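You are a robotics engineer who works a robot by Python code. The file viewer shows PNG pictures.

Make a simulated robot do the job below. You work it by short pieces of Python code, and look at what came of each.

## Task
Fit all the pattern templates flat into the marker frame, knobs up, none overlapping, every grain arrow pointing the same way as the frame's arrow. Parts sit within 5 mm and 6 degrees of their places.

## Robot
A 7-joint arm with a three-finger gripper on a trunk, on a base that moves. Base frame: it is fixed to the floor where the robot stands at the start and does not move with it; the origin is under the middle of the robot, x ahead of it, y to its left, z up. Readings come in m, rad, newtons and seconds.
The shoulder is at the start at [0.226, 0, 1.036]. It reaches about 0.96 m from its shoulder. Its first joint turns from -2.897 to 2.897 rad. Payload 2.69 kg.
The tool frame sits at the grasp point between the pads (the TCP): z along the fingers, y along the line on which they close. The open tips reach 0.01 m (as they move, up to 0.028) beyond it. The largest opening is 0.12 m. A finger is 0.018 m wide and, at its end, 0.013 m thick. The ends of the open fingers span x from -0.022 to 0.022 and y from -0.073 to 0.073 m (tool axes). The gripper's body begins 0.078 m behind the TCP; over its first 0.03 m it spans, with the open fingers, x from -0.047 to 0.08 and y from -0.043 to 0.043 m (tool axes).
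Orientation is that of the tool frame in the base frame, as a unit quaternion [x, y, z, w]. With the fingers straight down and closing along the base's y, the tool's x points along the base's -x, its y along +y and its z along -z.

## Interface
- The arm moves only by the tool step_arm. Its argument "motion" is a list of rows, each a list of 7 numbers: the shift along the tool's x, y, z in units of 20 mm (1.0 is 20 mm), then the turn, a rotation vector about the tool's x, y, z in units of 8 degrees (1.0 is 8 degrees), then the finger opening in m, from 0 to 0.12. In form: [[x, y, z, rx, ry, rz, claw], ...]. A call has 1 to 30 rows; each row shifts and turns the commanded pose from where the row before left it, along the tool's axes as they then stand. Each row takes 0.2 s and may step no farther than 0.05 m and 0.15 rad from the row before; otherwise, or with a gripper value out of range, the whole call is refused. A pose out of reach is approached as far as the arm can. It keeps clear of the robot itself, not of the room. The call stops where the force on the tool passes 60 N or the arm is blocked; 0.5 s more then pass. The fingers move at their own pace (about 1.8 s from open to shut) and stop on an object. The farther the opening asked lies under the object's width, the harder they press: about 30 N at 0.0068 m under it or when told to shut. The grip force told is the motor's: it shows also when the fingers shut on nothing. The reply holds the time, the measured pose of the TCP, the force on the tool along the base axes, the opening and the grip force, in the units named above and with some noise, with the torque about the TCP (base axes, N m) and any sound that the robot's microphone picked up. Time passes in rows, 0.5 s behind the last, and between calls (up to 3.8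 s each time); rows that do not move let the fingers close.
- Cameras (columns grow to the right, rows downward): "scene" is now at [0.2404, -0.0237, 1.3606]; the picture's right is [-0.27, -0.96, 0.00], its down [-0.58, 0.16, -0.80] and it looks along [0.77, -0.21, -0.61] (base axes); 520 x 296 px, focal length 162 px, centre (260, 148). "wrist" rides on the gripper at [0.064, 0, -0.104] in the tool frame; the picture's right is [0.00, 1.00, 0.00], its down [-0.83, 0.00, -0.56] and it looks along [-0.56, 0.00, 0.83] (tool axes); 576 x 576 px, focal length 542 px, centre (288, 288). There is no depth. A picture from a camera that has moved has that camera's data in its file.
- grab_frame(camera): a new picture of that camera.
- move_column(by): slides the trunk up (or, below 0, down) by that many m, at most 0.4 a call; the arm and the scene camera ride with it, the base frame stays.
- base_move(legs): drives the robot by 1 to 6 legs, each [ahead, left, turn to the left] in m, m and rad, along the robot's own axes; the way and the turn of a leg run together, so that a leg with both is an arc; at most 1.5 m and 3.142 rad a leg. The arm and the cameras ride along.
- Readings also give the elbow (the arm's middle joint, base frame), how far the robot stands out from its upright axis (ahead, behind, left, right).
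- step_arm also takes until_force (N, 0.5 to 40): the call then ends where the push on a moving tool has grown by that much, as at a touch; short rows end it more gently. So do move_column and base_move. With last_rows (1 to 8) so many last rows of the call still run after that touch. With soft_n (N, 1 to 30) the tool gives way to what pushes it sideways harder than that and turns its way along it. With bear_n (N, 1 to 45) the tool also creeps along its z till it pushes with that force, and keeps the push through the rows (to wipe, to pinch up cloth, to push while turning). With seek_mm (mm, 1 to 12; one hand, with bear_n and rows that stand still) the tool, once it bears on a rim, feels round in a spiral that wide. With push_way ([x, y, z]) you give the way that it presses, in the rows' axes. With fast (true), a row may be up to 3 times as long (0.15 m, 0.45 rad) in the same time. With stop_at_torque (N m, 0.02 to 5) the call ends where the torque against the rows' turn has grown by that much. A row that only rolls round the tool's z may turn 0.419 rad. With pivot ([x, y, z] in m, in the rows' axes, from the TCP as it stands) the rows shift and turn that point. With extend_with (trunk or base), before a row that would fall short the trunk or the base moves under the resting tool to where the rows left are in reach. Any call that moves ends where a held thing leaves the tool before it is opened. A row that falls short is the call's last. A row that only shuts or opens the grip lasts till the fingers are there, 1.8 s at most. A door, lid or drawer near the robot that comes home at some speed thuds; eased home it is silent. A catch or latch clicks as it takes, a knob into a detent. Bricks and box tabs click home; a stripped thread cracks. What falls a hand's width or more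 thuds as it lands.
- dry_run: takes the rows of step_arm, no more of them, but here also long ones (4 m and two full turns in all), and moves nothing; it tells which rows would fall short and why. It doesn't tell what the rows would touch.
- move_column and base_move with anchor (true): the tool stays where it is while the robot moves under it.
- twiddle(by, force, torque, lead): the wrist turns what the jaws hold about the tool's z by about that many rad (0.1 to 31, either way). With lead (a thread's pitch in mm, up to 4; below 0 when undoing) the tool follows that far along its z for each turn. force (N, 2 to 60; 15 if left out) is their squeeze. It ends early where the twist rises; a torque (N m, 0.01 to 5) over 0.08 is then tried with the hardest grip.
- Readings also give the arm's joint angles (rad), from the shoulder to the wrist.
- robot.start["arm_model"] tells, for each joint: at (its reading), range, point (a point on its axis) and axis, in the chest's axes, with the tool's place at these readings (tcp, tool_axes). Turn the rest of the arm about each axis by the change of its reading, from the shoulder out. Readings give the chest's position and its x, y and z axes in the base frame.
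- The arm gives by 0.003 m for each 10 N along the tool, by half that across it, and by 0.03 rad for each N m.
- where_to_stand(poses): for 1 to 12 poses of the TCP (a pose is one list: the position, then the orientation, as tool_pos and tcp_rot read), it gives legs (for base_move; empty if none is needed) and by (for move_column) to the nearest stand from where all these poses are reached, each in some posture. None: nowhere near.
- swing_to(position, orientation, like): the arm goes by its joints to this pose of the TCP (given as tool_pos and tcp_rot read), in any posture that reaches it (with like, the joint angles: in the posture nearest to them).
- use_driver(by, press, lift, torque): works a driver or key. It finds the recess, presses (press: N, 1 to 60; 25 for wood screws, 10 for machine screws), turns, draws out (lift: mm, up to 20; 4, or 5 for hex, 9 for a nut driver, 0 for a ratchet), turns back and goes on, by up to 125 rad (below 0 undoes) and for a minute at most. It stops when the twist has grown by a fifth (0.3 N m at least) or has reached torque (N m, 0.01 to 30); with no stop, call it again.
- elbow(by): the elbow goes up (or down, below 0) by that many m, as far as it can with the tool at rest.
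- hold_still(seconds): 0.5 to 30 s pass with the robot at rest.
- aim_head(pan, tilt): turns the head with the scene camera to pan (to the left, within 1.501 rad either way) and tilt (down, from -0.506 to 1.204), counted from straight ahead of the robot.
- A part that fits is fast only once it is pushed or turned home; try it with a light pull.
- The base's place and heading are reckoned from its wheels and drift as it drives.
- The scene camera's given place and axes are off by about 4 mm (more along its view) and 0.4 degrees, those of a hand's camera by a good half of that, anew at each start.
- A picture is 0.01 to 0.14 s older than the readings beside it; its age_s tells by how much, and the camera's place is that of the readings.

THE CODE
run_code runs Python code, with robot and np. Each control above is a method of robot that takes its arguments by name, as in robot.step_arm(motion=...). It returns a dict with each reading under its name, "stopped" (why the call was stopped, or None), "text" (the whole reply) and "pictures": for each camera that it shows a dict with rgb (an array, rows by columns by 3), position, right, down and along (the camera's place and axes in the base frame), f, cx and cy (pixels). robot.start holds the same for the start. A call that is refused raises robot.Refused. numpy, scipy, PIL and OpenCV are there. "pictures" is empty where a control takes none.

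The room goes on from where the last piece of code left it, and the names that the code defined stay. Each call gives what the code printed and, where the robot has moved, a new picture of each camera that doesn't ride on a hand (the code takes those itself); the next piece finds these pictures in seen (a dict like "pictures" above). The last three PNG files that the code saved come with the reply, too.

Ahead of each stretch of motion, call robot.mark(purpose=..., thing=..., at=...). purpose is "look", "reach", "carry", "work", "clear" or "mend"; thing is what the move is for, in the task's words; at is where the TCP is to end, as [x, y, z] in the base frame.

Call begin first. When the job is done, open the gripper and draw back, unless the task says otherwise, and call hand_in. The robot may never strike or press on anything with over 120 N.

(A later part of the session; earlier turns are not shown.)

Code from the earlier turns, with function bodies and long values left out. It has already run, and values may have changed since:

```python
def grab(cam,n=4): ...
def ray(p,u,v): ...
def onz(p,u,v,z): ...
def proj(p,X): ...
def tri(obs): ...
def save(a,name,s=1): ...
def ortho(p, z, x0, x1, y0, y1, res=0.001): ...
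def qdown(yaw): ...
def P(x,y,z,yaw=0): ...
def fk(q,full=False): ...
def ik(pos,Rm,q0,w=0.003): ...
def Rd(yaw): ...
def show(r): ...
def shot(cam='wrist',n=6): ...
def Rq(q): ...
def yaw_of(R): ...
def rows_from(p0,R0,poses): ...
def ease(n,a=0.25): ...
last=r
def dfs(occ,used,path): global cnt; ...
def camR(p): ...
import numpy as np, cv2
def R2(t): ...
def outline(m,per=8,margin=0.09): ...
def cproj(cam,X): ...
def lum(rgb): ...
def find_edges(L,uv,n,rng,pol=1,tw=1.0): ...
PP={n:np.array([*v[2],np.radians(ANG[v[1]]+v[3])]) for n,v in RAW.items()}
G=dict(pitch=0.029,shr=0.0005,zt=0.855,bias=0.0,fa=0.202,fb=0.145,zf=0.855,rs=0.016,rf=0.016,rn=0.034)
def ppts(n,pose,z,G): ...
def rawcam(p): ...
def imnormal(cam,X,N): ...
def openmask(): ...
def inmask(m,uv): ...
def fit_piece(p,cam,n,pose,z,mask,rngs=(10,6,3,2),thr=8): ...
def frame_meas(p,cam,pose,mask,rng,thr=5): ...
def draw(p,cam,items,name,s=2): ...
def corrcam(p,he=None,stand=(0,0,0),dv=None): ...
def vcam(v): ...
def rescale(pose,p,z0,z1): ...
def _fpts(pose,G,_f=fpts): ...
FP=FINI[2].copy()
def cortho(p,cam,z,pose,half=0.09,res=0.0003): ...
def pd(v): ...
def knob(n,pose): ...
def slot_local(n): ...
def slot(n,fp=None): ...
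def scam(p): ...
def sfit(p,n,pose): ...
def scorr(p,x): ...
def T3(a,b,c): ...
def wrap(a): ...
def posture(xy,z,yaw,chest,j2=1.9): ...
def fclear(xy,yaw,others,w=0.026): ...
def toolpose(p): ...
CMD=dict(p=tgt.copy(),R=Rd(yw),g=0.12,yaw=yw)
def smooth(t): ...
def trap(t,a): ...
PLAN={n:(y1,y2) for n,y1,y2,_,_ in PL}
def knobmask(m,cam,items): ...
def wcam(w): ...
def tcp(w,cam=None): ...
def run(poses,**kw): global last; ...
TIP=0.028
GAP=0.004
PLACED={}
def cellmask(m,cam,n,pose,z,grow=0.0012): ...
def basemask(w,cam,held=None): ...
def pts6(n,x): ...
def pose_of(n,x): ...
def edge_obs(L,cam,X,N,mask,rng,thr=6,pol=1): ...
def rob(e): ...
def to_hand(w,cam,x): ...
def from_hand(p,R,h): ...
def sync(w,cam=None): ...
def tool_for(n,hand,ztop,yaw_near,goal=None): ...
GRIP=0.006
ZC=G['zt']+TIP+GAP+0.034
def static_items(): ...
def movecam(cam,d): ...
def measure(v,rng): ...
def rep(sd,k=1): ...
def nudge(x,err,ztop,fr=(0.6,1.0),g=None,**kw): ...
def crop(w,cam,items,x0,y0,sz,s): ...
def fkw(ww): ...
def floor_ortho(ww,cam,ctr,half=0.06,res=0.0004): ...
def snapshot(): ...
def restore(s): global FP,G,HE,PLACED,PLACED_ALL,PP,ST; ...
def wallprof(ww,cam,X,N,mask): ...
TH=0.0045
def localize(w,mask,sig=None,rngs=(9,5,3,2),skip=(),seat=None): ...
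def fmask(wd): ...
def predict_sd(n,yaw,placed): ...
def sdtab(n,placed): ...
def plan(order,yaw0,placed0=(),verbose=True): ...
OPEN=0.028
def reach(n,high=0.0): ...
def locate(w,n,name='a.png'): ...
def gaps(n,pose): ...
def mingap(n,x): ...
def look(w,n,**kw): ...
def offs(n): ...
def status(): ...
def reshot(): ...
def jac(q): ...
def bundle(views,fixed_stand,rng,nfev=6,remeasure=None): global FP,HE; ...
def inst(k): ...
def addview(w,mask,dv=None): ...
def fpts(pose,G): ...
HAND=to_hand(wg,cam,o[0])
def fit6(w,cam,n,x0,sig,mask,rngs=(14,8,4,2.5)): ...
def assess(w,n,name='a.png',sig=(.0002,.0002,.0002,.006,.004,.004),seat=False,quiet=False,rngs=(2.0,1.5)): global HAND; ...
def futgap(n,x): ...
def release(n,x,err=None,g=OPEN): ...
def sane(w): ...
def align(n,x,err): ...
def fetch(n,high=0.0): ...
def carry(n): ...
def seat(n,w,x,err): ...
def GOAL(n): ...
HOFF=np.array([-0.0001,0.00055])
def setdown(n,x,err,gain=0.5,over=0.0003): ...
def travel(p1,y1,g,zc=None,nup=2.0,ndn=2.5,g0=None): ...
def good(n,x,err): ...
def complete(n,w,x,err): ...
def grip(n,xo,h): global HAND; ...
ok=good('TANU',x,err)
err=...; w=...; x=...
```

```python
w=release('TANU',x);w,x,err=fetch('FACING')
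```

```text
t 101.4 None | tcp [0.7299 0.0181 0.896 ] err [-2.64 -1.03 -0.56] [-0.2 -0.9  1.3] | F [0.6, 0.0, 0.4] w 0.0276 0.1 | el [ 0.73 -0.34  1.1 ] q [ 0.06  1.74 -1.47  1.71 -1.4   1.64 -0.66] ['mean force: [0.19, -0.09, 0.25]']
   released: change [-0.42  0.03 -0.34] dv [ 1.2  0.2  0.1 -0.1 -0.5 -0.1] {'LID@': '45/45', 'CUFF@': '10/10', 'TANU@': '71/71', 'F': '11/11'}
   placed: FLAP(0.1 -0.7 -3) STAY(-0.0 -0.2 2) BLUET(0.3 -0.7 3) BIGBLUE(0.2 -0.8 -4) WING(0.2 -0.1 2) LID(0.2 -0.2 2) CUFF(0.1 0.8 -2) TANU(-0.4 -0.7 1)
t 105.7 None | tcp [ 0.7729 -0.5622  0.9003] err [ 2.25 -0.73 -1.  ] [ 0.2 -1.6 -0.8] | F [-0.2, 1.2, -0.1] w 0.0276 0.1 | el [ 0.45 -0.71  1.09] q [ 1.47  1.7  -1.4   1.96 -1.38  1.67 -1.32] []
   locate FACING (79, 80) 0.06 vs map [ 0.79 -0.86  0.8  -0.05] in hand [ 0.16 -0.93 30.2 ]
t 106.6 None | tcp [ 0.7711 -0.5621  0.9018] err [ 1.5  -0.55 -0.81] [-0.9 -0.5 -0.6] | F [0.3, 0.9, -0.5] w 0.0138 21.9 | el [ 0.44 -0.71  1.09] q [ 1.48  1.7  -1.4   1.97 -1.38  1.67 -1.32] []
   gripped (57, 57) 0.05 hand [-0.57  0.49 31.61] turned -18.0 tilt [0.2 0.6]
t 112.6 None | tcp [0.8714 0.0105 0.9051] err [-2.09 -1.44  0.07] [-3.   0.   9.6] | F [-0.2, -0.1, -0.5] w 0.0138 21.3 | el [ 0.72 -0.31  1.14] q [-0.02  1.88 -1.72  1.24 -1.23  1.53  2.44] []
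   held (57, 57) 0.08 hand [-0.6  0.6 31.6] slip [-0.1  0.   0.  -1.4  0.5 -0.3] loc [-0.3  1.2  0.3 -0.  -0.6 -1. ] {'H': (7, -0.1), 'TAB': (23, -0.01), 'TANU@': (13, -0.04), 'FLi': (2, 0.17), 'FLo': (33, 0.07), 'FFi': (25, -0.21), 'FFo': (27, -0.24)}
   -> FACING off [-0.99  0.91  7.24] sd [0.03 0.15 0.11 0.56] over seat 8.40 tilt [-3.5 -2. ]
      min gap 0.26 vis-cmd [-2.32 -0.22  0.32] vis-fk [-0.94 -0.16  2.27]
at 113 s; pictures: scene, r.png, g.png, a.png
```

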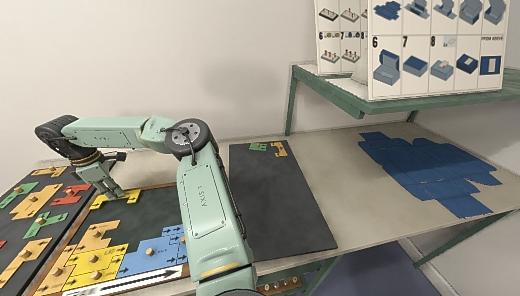

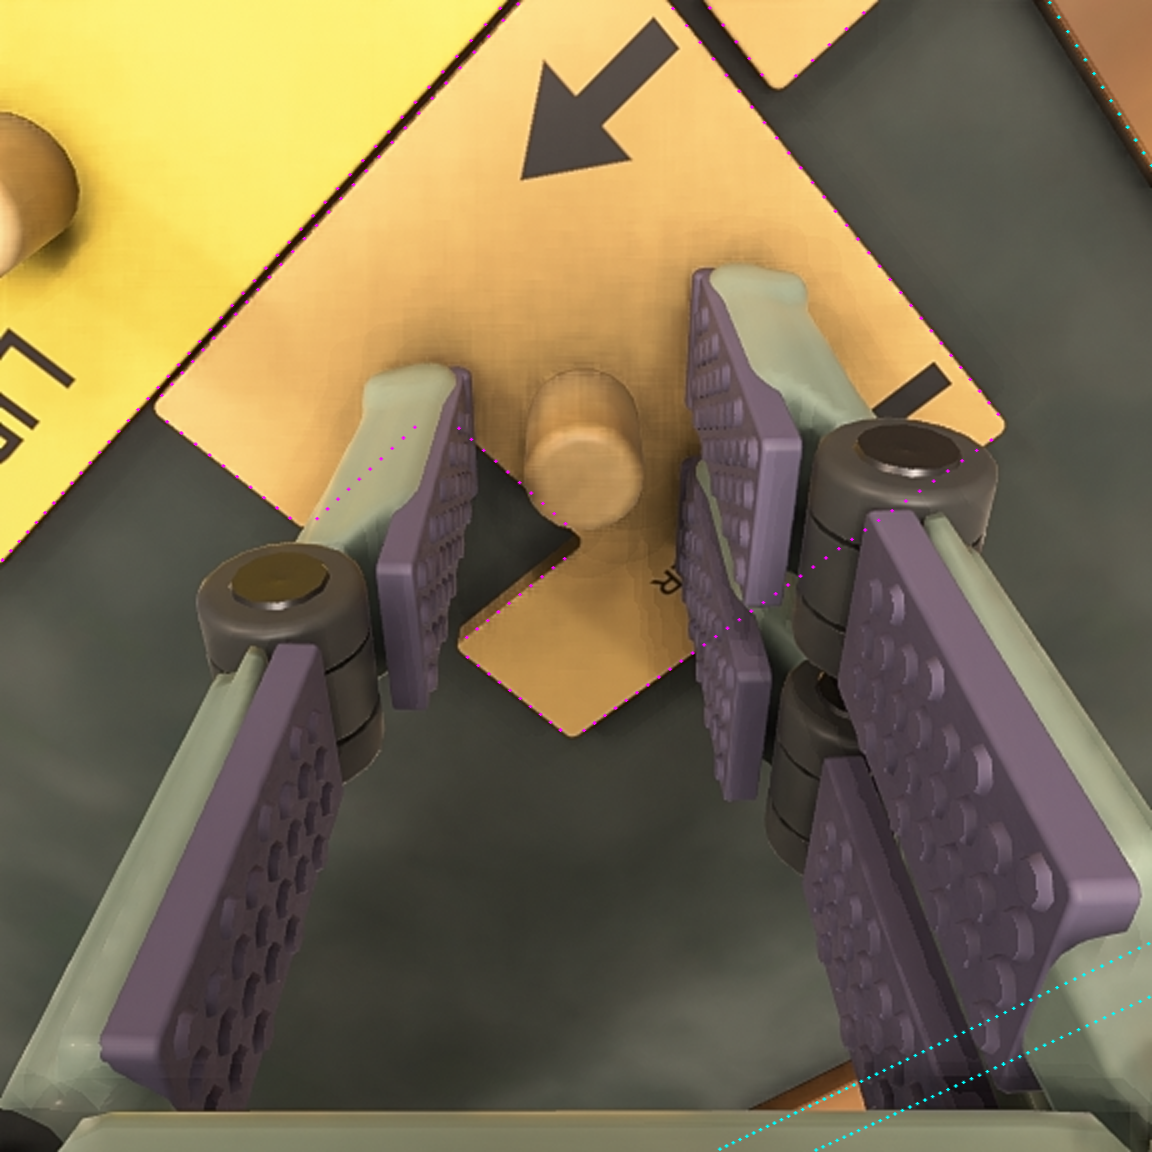

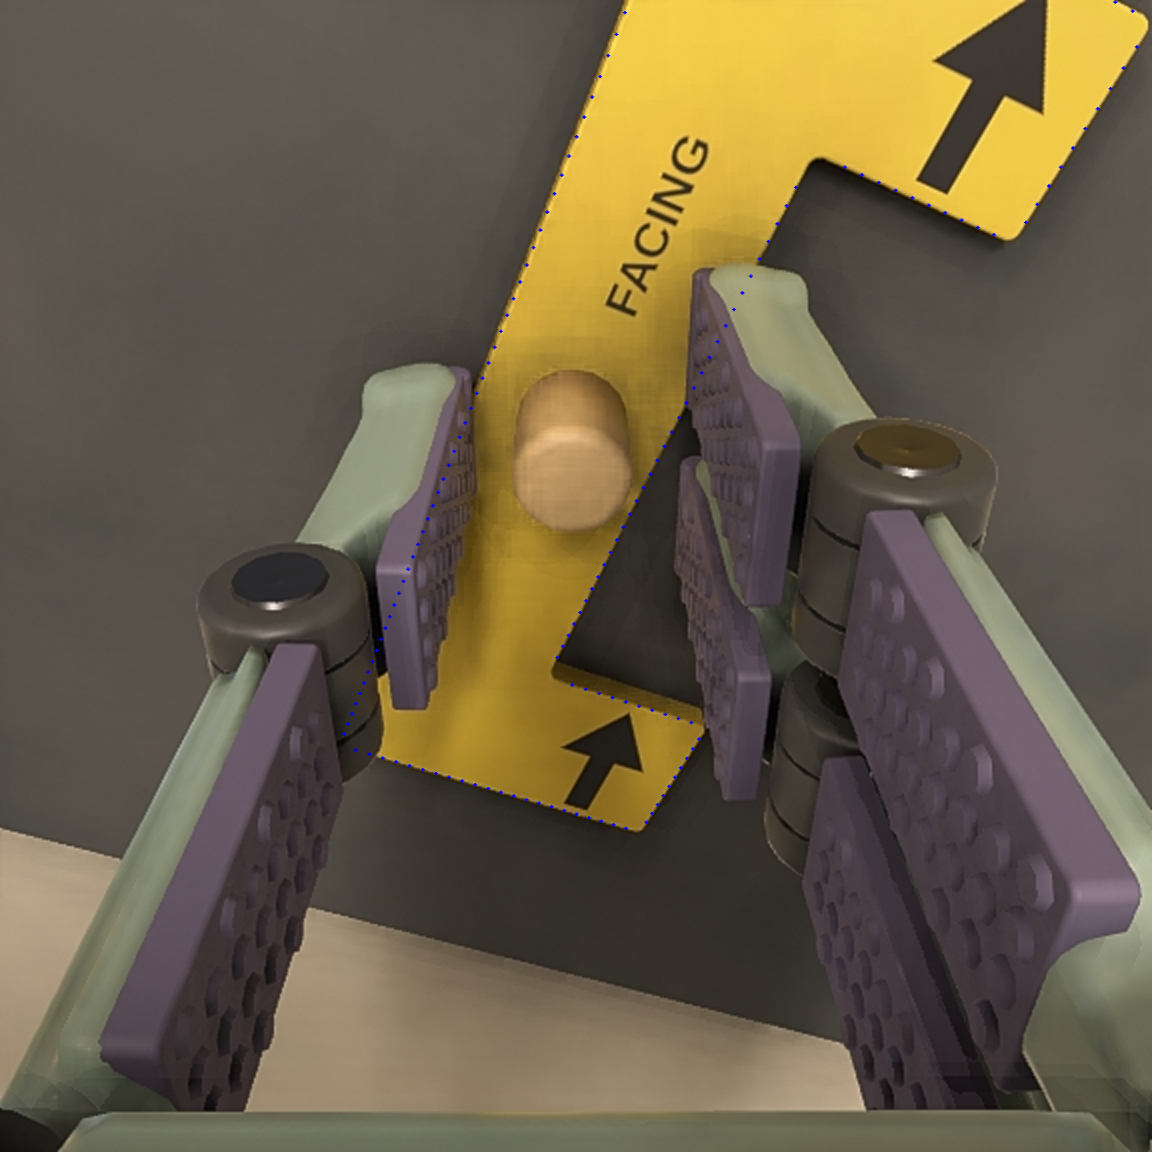

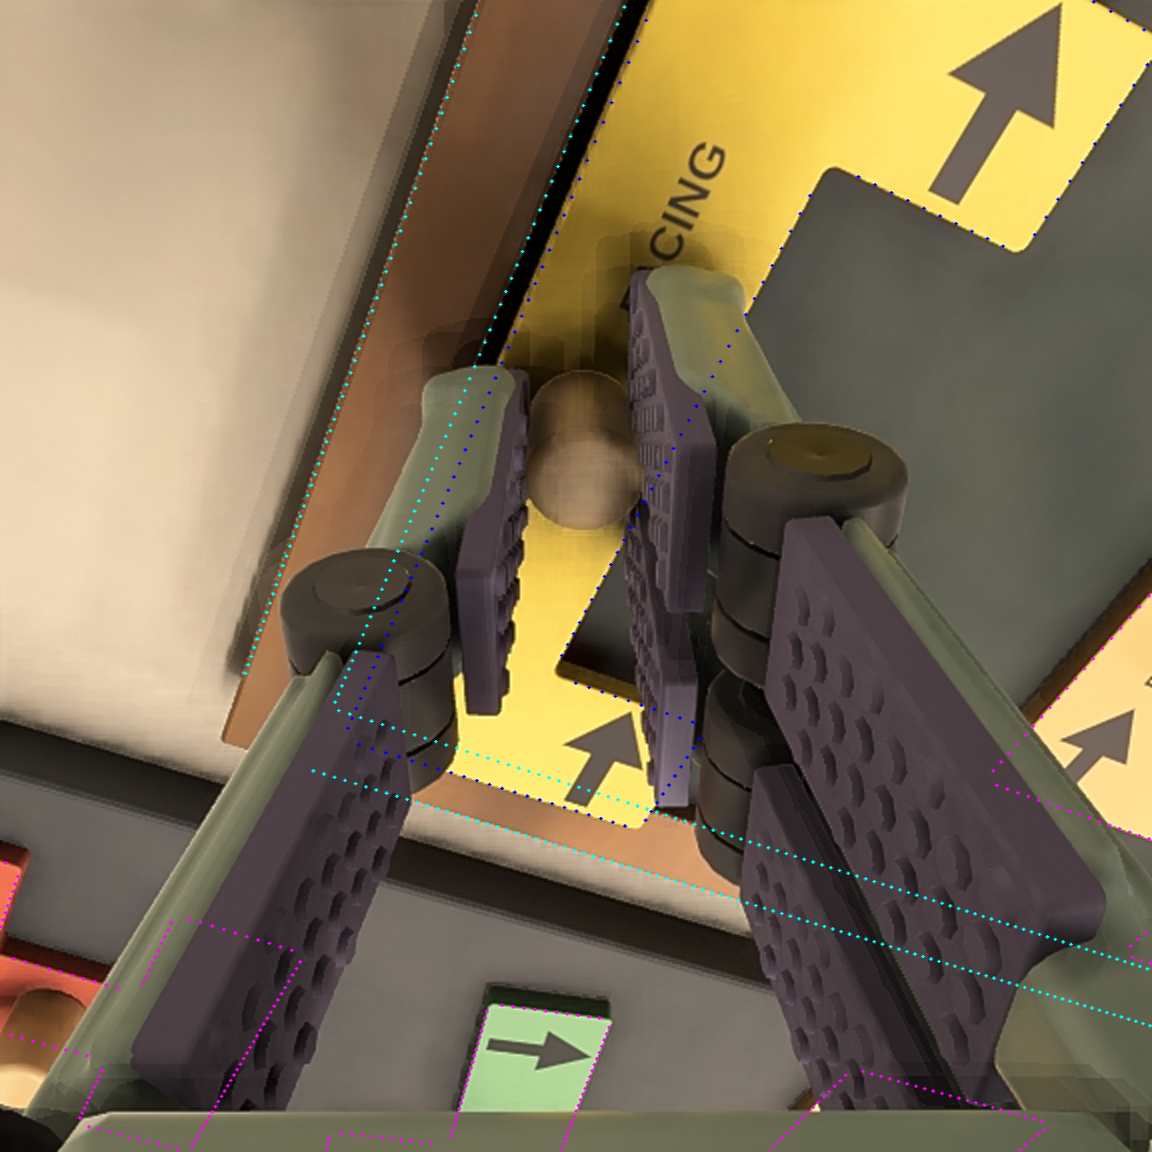

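```python
def complete(n,w,x,err):
    w,x,err,ok=seat(n,w,x,err)
    ok=ok and good(n,x,err)
    if ok: w=release(n,x)
    return w,x,err,ok
w,x,err,ok=complete('FACING',w,x,err)
```

```text
t 113.2 None | tcp [0.8724 0.0105 0.9025] err [-2.05 -0.59 -0.96] [-1.8  0.4  6.5] | F [0.3, 0.0, -0.8] w 0.0138 21.5 | el [ 0.72 -0.31  1.14] q [-0.02  1.88 -1.73  1.24 -1.23  1.53  2.44] []
   held (58, 58) 0.08 hand [-0.6  0.6 31.6] slip [-0.  -0.   0.  -0.1 -0.  -0.2] loc [-0.1 -0.2  0.9 -0.7 -0.6 -0.2] {'H': (7, -0.12), 'TAB': (20, -0.01), 'TANU@': (12, -0.1), 'FLi': (4, 0.04), 'FLo': (33, 0.06), 'FFi': (24, -0.2), 'FFo': (25, -0.24)}
   -> FACING off [ 0.18 -0.5  -1.66] sd [0.03 0.14 0.11 0.58] over seat 6.40 tilt [-3. -2.]
      min gap 0.89 vis-cmd [-2.03 -0.83 -0.09] vis-fk [-0.54 -0.27  3.31]
t 114.2 None | tcp [0.8729 0.0114 0.899 ] err [-1.07  0.    1.69] [-1.5  1.8  6. ] | F [-0.3, -0.7, -0.6] w 0.0138 21.5 | el [ 0.72 -0.32  1.14] q [-0.02  1.87 -1.73  1.24 -1.24  1.52  2.45] []
   held (60, 60) 0.07 hand [-0.6  0.6 31.6] slip [-0.  -0.  -0.  -0.7  0.9 -0.6] loc [-0.  -0.2 -0.5 -1.9 -0.9  0.8] {'H': (6, -0.05), 'TAB': (26, 0.1), 'TANU@': (9, -0.01), 'FLi': (5, -0.05), 'FLo': (35, 0.12)}
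   -> FACING off [ 0.72  0.08 -1.81] sd [0.22 0.19 0.2  1.16] over seat 1.44 tilt [-3.  -1.4]
      min gap 0.38 vis-cmd [-1.05 -0.45  1.07] vis-fk [-1.31  0.21  3.31]
      future gap 1.33 goal-slot [-0.06 -0.02 -0.04]
at 114 s; pictures: scene, a.png
```

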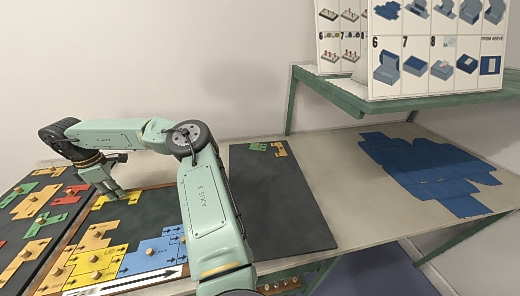

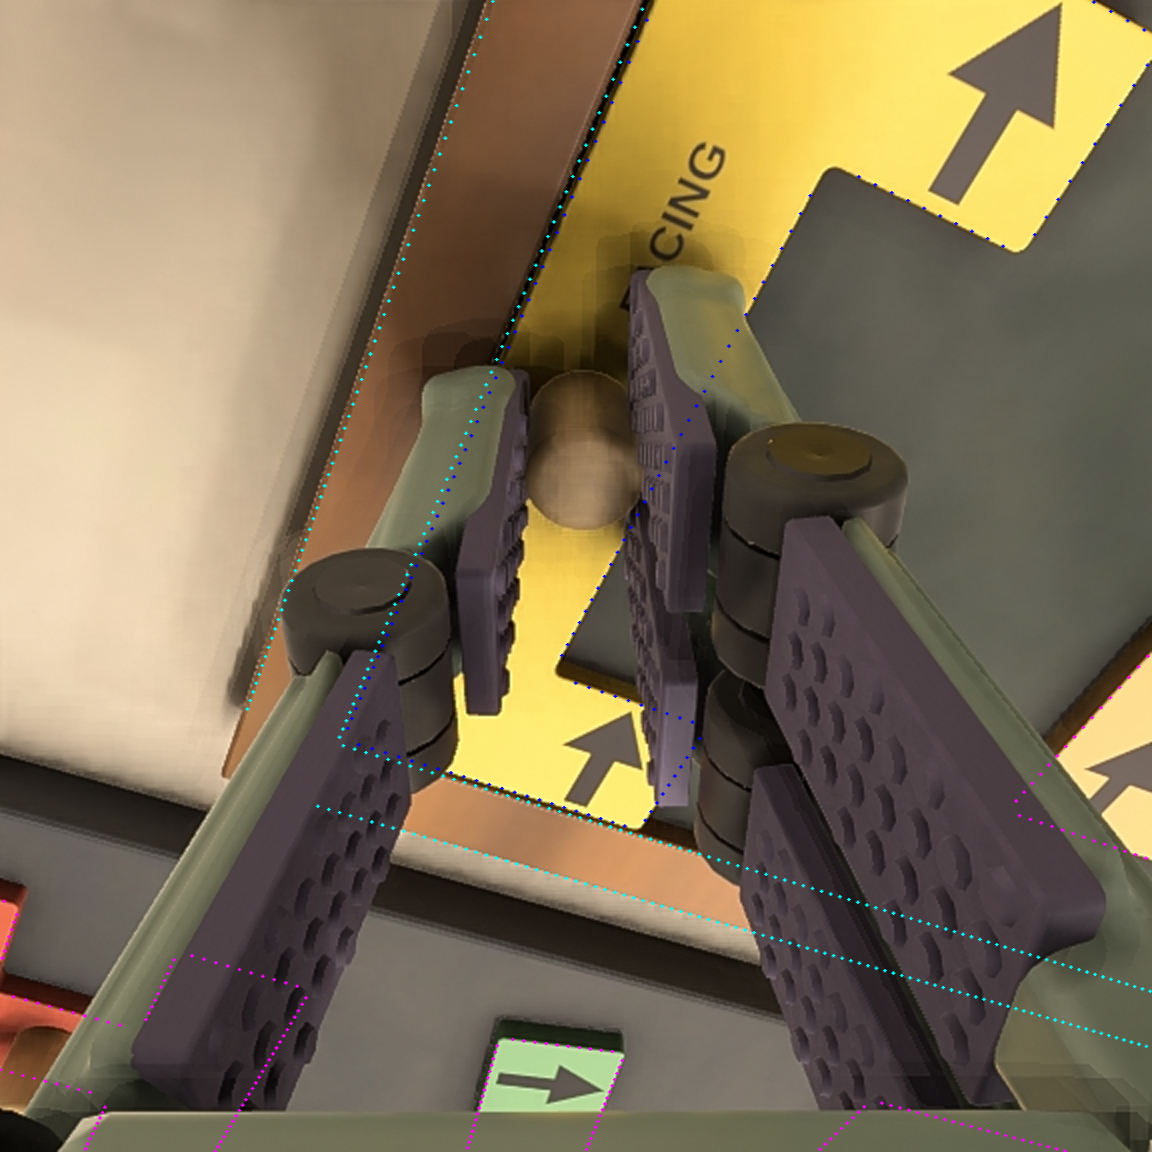

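```python
x[0]-=0.0005
w=release('FACING',x);rep(w['sd'])
print(np.degrees(PLAN['PATCH']),np.degrees(CMD['yaw']),knob('PATCH',PP['PATCH']))
y=PLAN['PATCH'][0];a=knob('PATCH',PP['PATCH']);ps=travel(np.r_[a,G['zt']+TIP+GAP],y,OPEN,zc=ZC,nup=2.0,ndn=3)
print(robot.dry_run(motion=rows_from(CMD['p'],CMD['R'],[(p,Rd(y),g) for p,y,g in ps]))['text'])
```

```text
t 115.1 None | tcp [0.8731 0.0111 0.8962] err [-0.91 -0.29 -0.03] [-2.2  0.8  6.7] | F [-0.7, 0.0, 0.4] w 0.0275 0.0 | el [ 0.72 -0.32  1.14] q [-0.02  1.87 -1.73  1.24 -1.24  1.52  2.45] []
   released: change [ 0.27  0.02 -0.89] dv [-0.4 -0.1  0.6  0.2 -0.1 -0.3] {'TAB': '24/24', 'TANU@': '5/5', 'FACING@': '78/78', 'F': '130/130'}
   placed: FLAP(0.1 -0.7 -3) STAY(-0.1 -0.2 2) BLUET(0.2 -0.7 3) BIGBLUE(0.1 -0.8 -4) WING(0.1 -0.0 2) LID(0.1 -0.2 2) CUFF(0.1 0.8 -2) TANU(-0.4 -0.7 1) FACING(0.3 0.2 -2)
{'pitch': (27.98, 0.02), 'shr': (0.75, 0.01), 'zt': (869.3, 0.05), 'bias': (151.78, 31.2), 'fa': (196.68, 0.13), 'fb': (140.66, 0.1), 'zf': (866.36, 0.1), 'rs': (15.4, 0.03), 'rf': (15.66, 0.04), 'zp': (865.33, 0.11), 'rn': (29.26, 0.04)}
HE [-0.49  0.02 -0.95  0.66  0.64  4.11 -0.04] [0.18 0.19 0.24 0.48 0.51 0.6  0.96] FP [ 0.7384 -0.1072 -1.6302]
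  dv [-0.41 -0.14  0.58  0.23 -0.1  -0.26] 0.1
[-280.      -79.8195] -250.464658398037 [ 1.027  -0.5484]
every row is in reach
at 115 s; pictures: scene, r.png
```

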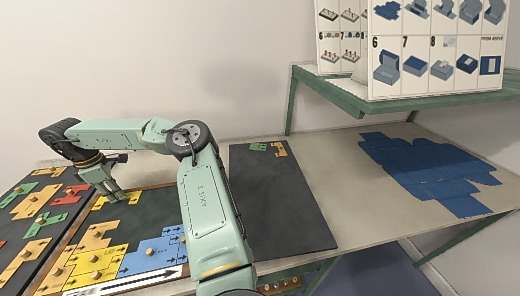

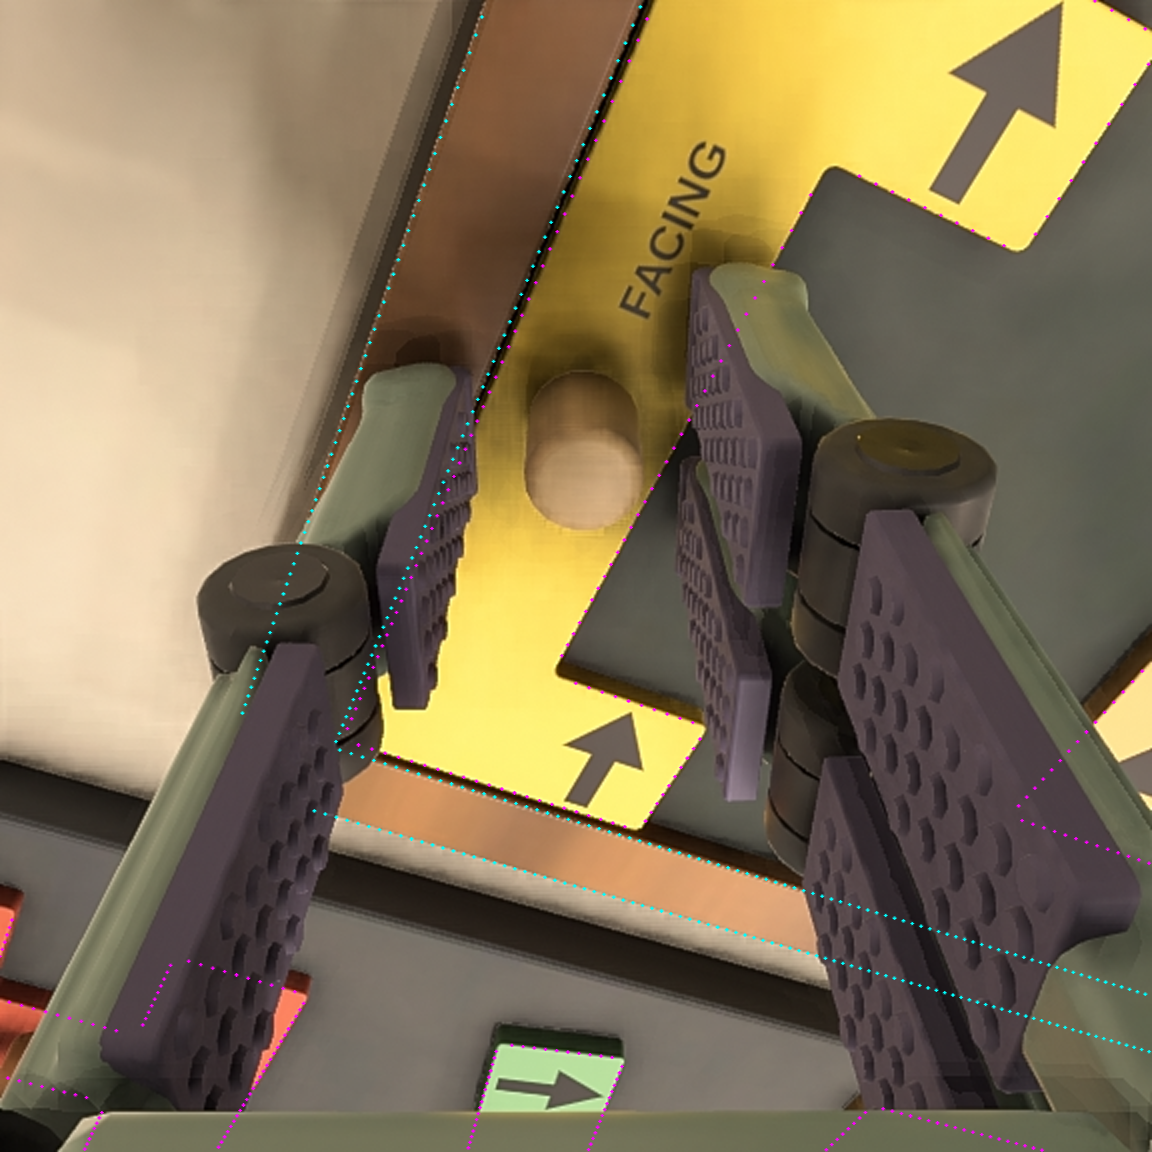

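```python
OFFS=np.array([-0.0015,-0.0005,0.0])
w,x,err=fetch('PATCH')
```

```text
t 119.5 None | tcp [ 1.0266 -0.5482  0.903 ] err [-0.97  0.47  1.73] [2.6 1.9 8.4] | F [-0.1, -0.1, -0.5] w 0.0275 0.2 | el [ 0.67 -0.55  1.11] q [ 0.69  1.81 -1.76  0.81 -1.26  1.6   1.84] []
   locate PATCH (61, 61) 0.12 vs map [-0.95  0.42  1.18 -0.9 ] in hand [ 0.01  0.45 32.54]
t 120.5 None | tcp [ 1.0266 -0.548   0.903 ] err [-0.96  0.65  1.72] [2.5 1.9 8.3] | F [0.8, 0.8, 0.8] w 0.0135 21.3 | el [ 0.67 -0.55  1.11] q [ 0.69  1.81 -1.76  0.81 -1.26  1.6   1.84] ['mean force: [0.0, -0.05, -0.11]']
   gripped (67, 69) 0.12 hand [ 0.14  0.47 32.49] turned 17.4 tilt [-1.7  2.2]
t 126.4 None | tcp [ 0.8538 -0.1098  0.9355] err [-2.66  0.8   0.33] [-2.1  2.   2.9] | F [0.3, -0.5, -0.8] w 0.0135 21.5 | el [ 0.72 -0.44  1.12] q [ 0.34  1.81 -1.46  1.58 -1.33  1.67 -0.39] []
t 127.6 None | tcp [ 0.8502 -0.1001  0.9049] err [-1.8  -0.68 -0.94] [-2.8  3.8  8.6] | F [-0.2, 0.2, 0.5] w 0.0135 21.4 | el [ 0.72 -0.43  1.11] q [ 0.32  1.77 -1.5   1.6  -1.37  1.64 -0.46] []
   held (69, 69) 0.07 hand [ 0.2  0.5 32.6] slip [-0.   0.  -0.1  3.1 -1.1  0.7] loc [ 1.   0.9  0.6  0.5 -1.2 -1.3] {'FLAP@': (8, 0.01), 'FACING@': (6, -0.06), 'FFi': (62, 0.29), 'FFo': (73, 0.44)}
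   -> PATCH off [ 0.61  0.7  10.46] sd [0.11 0.63 0.4  0.63] over seat 7.57 tilt [0.7 4.5]
      min gap 0.22 vis-cmd [-0.8   0.25 -0.39] vis-fk [-0.73 -1.37  0.45]
at 128 s; pictures: scene, g.png, a.png
```

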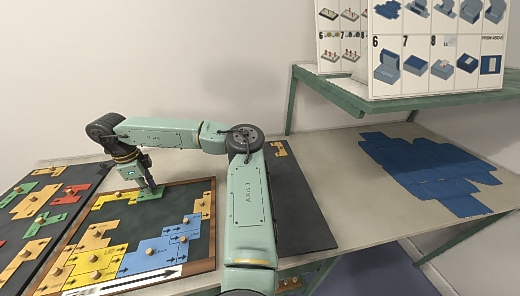

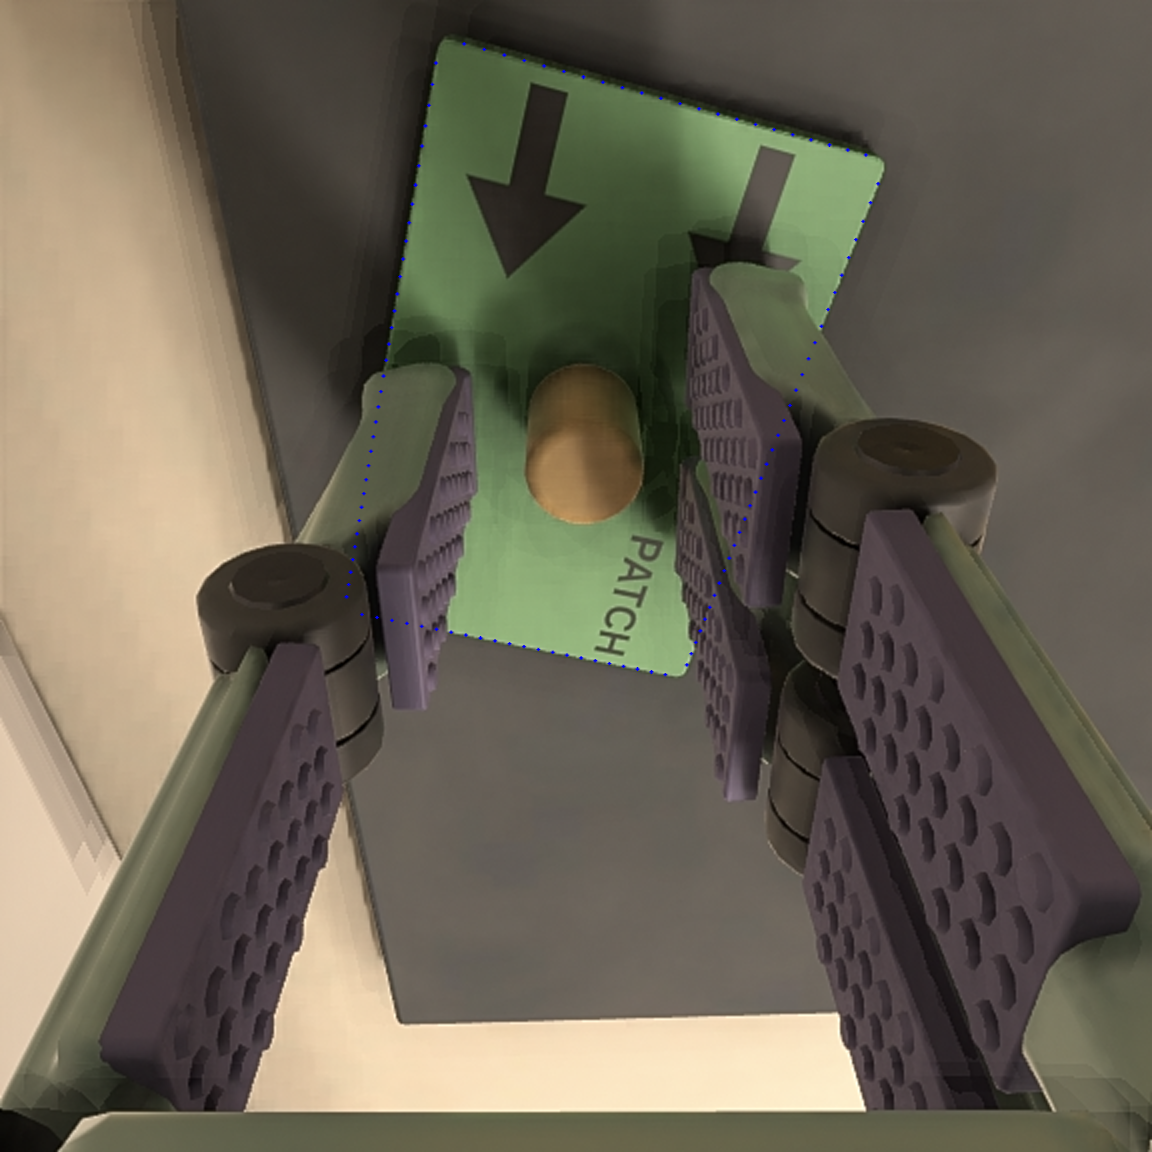

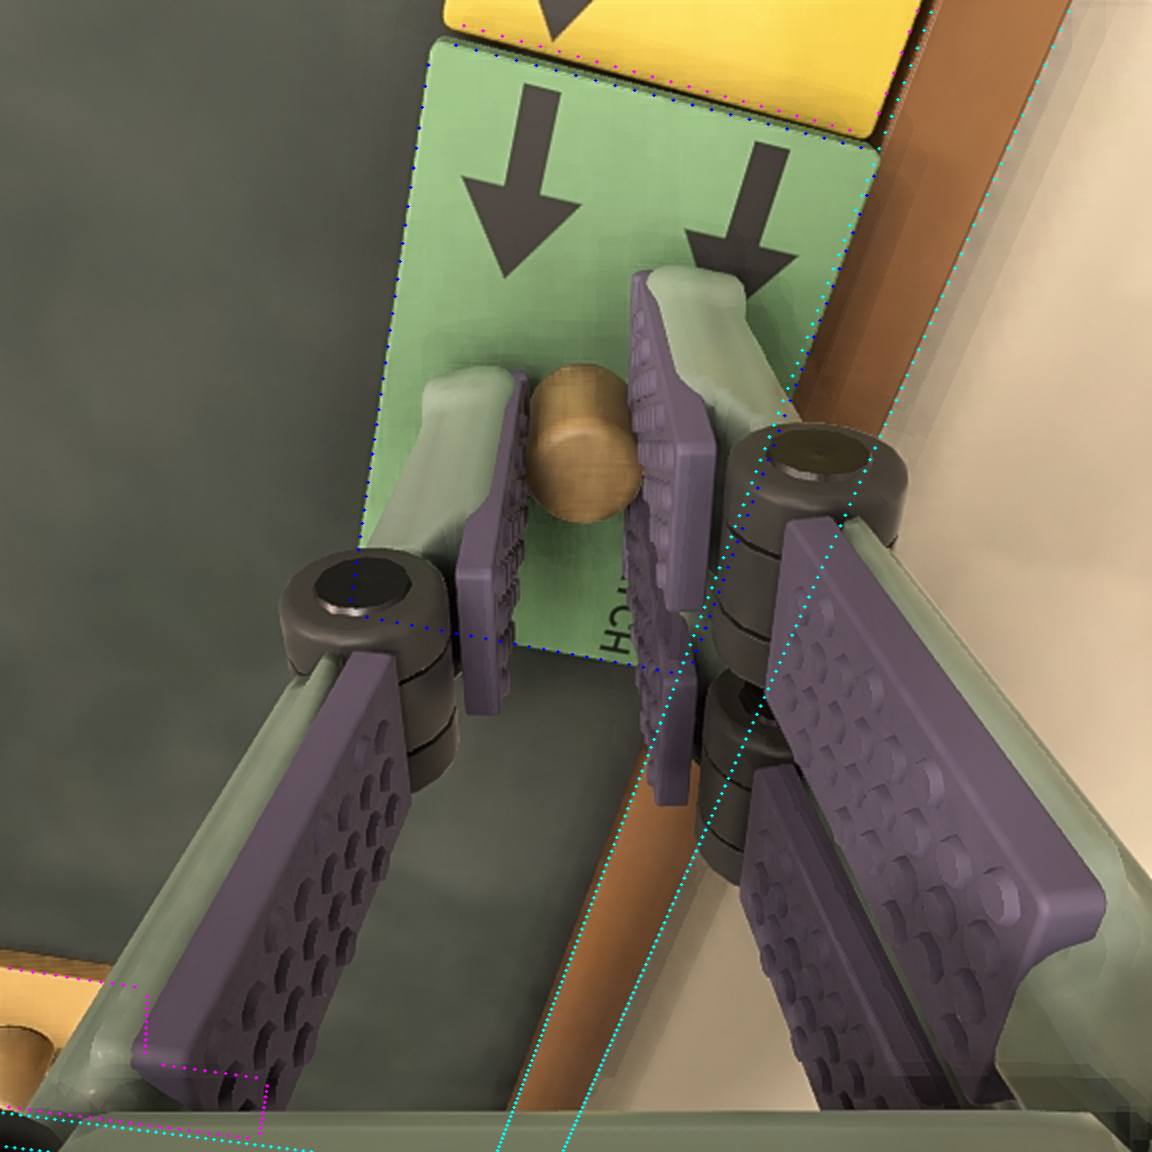

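```python
def edge_obs(L,cam,X,N,mask,rng,thr=6,pol=1):
    front=(X-cam[0])@cam[1][:,2]>0.04
    uv,nn=imnormal(cam,X,N);ok=front&inmask(mask,uv)
    q=uv.copy()
    if ok.any():
        d,st=find_edges(L,uv[ok],nn[ok],rng,pol)
        wv=((cproj(cam,X[ok]-[0,0,TH])-uv[ok])*nn[ok]).sum(1);d=d-np.interp(wv,[0,1.2,2.5],[0,0.2,0])
        q[ok]+=nn[ok]*d[:,None];ok[np.nonzero(ok)[0][st<=thr]]=False
    return ok,q,nn
x,err=look(w,'PATCH')
```

```text
held (69, 69) 0.06 hand [ 0.2  0.5 32.6] slip [ 0.  -0.  -0.   0.  -0.4  0.3] loc [ 1.   0.9  0.6  0.5 -1.2 -1.3] {'FLAP@': (8, 0.01), 'FACING@': (6, -0.06), 'FFi': (62, 0.29), 'FFo': (73, 0.44)}
   -> PATCH off [ 0.61  0.69 10.5 ] sd [0.11 0.63 0.4  0.63] over seat 7.56 tilt [0.3 4.8]
      min gap 0.22 vis-cmd [-0.8   0.25 -0.39] vis-fk [-0.73 -1.37  0.45]
at 128 s; pictures: a.png
```

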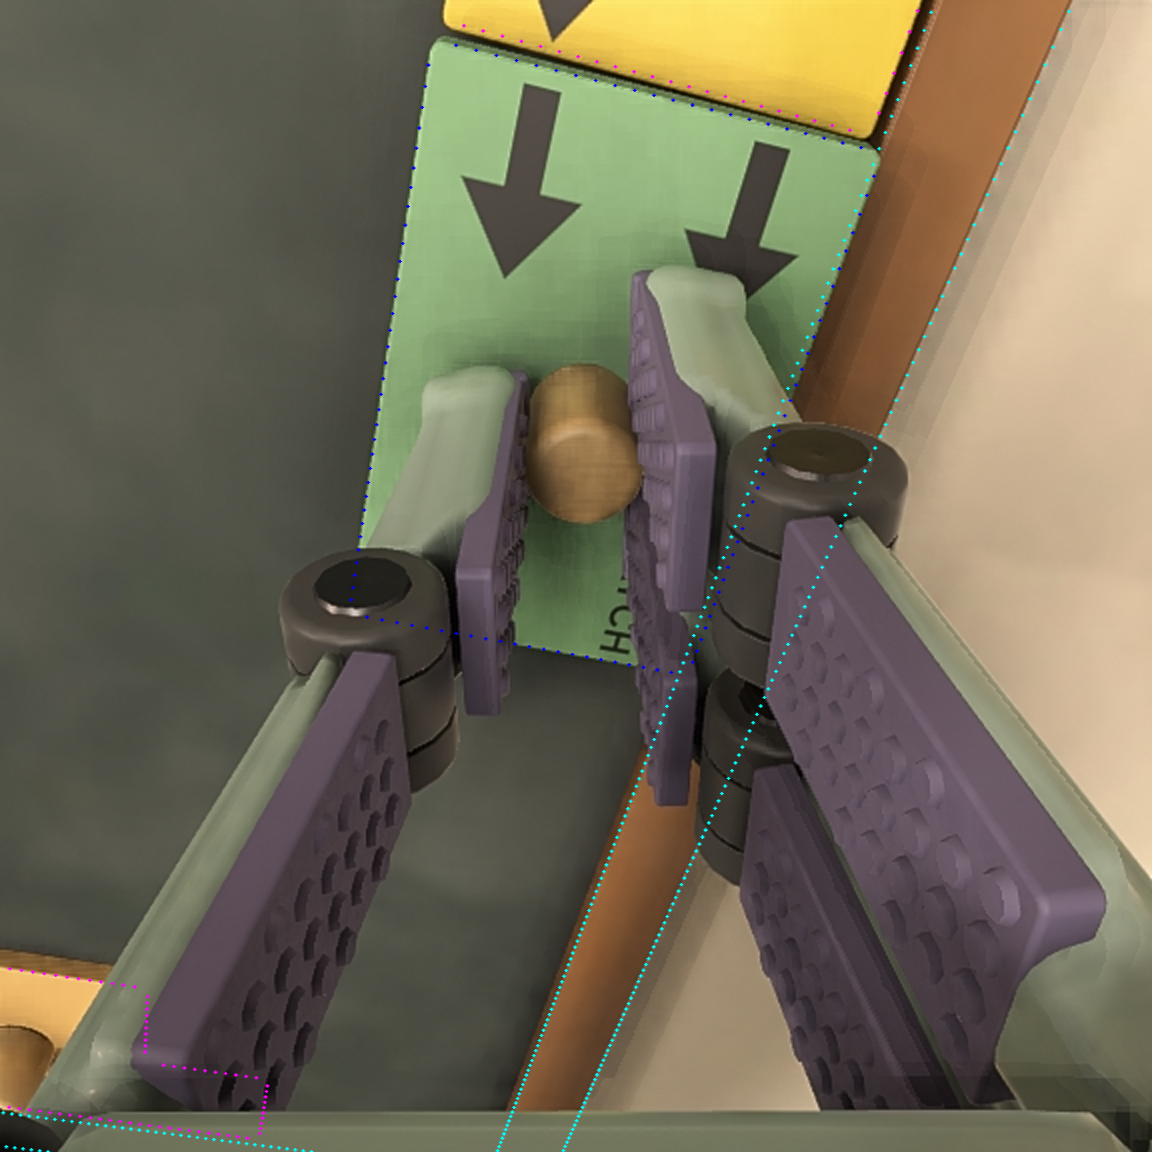

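```python
L=lum(w['rgb'])
for d in(np.zeros(6),w['dv']):
    cam=movecam(wcam(w),d);X,N=ppts('FACING',PLACED['FACING'],G['zp'],G);uv,nn=imnormal(cam,X,N);i=(uv[:,1]>3)&(uv[:,1]<80)&(uv[:,0]>200)&(uv[:,0]<470)
    print(inmask(w['mask'],uv[i]).astype(int));dd,st=find_edges(L,uv[i],nn[i],9);print(np.round(dd,1),np.round(st))
im=w['rgb'].copy();im[w['mask']==0]*=0.5;save(im[:150,200:500],'a.png',4)
```

```text
[1 1 1 1 1 1 1 1 1 1 1 1 1 1 1 1 1 1 1 1 1 1 1 1 1 1 1]
[ 7.1  6.9  6.9  6.7  6.8  6.7  6.5  6.4  6.2  6.5  6.3 -4.6 -4.7 -4.8 -4.8 -5.   7.6  7.5  7.3  7.2  7.2  7.3  7.1  7.2  7.2  7.   7. ] [65. 66. 64. 58. 60. 54. 51. 48. 42. 49. 52. 76. 82. 81. 81. 82. 66. 68. 66. 60. 65. 64. 58. 64. 68. 62. 61.]
[1 1 1 1 1 0 0 1 0 0 0 1 1 1 1 1 1 1 1 1 1 1 1 1 1 1 1 1]
[2.8 2.8 2.7 2.7 2.7 2.5 2.5 2.5 2.4 2.4 2.3 0.1 0.2 0.3 0.2 0.2 0.2 3.  2.9 3.  3.  2.9 2.9 2.8 2.9 2.8 2.8 2.8] [67. 63. 57. 68. 60. 57. 55. 44. 46. 45. 52. 74. 80. 81. 84. 81. 80. 63. 63. 68. 63. 62. 58. 67. 62. 66. 62. 63.]
at 128 s; pictures: a.png
```

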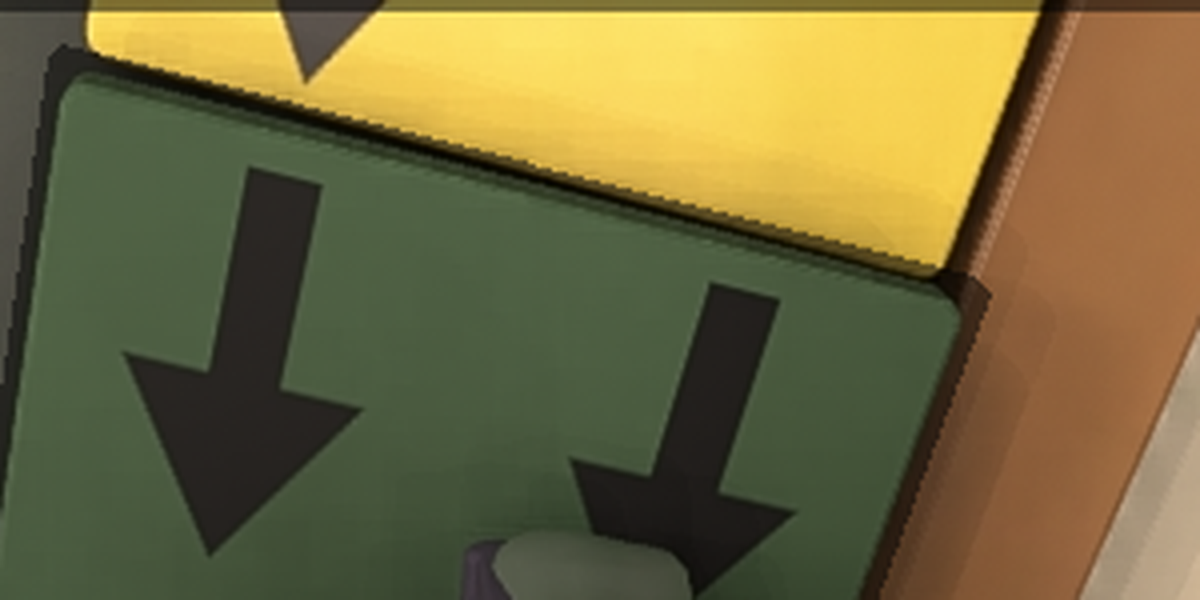

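```python
def assess(w,n,name='a.png',sig=(.0002,.0002,.0002,.006,.004,.004),seat=False,quiet=False,rngs=(2.0,1.5)):
    global HAND
    cam=wcam(w);x0=from_hand(*tcp(w),HAND);m=knobmask(basemask(w,cam,n),cam,[(x0[:2],x0[2])])
    o=fit6(w,cam,n,x0,sig,m,rngs=rngs);HAND=to_hand(w,cam,o[0])
    m2=cellmask(m,cam,n,pose_of(n,o[0]),o[0][2],grow=0.0002);cam2,d,info=localize(w,m2,seat=HAND if seat else None)
    x=from_hand(*tcp(w,cam2),HAND);g=GOAL(n);err=np.r_[x[:2]-knob(n,g),wrap(x[3]-g[2])]
    J=np.array([(from_hand(*tcp(w,movecam(cam,d+1e-6*e)),HAND)-x)[:4]/1e-6 for e in np.eye(6)]).T;sd=np.sqrt(np.diag(J@w['cov']@J.T))
    w['mask']=m2;w['dv']=d;w['m1']=m;w['held']=o;w['sdx']=sd;w['info']=info
    if not quiet: print('   held',o[2:4],round(o[4],2),'hand',np.round(HAND[0]*1e3,1),'slip',np.round((o[0]-x0)*1e3,1),'loc',np.round(d*1e3,1),info)
    print('   ->',n,'off',np.round(err*1e3,2),'sd',np.round(sd*1e3,2),'over seat %.2f'%((x[2]-G['zp'])*1e3),'tilt',np.round(x[4:]*1e3,1))
    if name: draw(w,cam2,[(pts6(n,x)[0],(0,0,255)),(fpts(FP,G)[0],(0,255,255))]+[(it[1][0],(255,0,255)) for it in static_items()],name)
    return x,err
x,err=look(w,'PATCH')
if sane(w): w,x,err,ok=complete('PATCH',w,x,err)
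```

```text
held (69, 69) 0.06 hand [ 0.2  0.5 32.6] slip [ 0.  -0.  -0.  -0.  -0.1  0.2] loc [ 0.9  1.6  0.9 -0.1 -1.2 -1.7] {'FLAP@': (8, 0.0), 'FACING@': (28, -0.04), 'FFi': (63, 0.24), 'FFo': (73, 0.33)}
   -> PATCH off [ 0.54  1.33 10.01] sd [0.09 0.04 0.22 0.56] over seat 7.88 tilt [-0.4  5. ]
      min gap -0.15 vis-cmd [-0.86  0.91 -0.06] vis-fk [-0.79 -0.72  0.77]
t 128.1 None | tcp [ 0.8504 -0.0987  0.9046] err [-1.19  1.86 -0.21] [-0.2  2.6  8. ] | F [-0.3, -0.1, -0.2] w 0.0135 22.3 | el [ 0.72 -0.44  1.11] q [ 0.32  1.77 -1.5   1.61 -1.37  1.64 -0.45] []
   held (69, 69) 0.05 hand [ 0.2  0.5 32.5] slip [ 0.   0.   0.  -0.   0.6 -0. ] loc [-0.3 -1.   0.2 -0.2 -0.6 -0.2] {'FLAP@': (8, 0.02), 'FACING@': (27, 0.02), 'FFi': (61, 0.21), 'FFo': (71, 0.2)}
   -> PATCH off [-0.46  0.13  1.9 ] sd [0.09 0.04 0.21 0.56] over seat 6.91 tilt [2.6 4.3]
      min gap 1.30 vis-cmd [-1.41  0.82 -0.  ] vis-fk [-1.29 -1.04  1.07]
t 129.1 None | tcp [ 0.8495 -0.1013  0.8979] err [-2.02 -0.61 -0.28] [-0.5  1.4  7.8] | F [0.2, 0.1, 0.0] w 0.0135 21.9 | el [ 0.72 -0.44  1.1 ] q [ 0.32  1.74 -1.49  1.61 -1.39  1.64 -0.44] []
   held (69, 69) 0.08 hand [ 0.1  0.5 32.6] slip [ 0.  -0.1 -0.   0.1 -0.7  0.4] loc [-0.4  1.7  0.4 -0.3 -0.4  0.2] {'FLAP@': (6, -0.01), 'FACING@': (28, 0.01), 'FFi': (72, 0.26), 'FFo': (67, 0.17)}
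   -> PATCH off [-1.42  0.26  2.22] sd [0.09 0.05 0.21 0.58] over seat 0.45 tilt [1.6 3.7]
      min gap 1.22 vis-cmd [-2.33  1.09  0.2 ] vis-fk [-2.9   0.72  1.19]
      future gap -0.06 goal-slot [-0.02  0.24 -0.12]
at 129 s; pictures: scene, a.png
```

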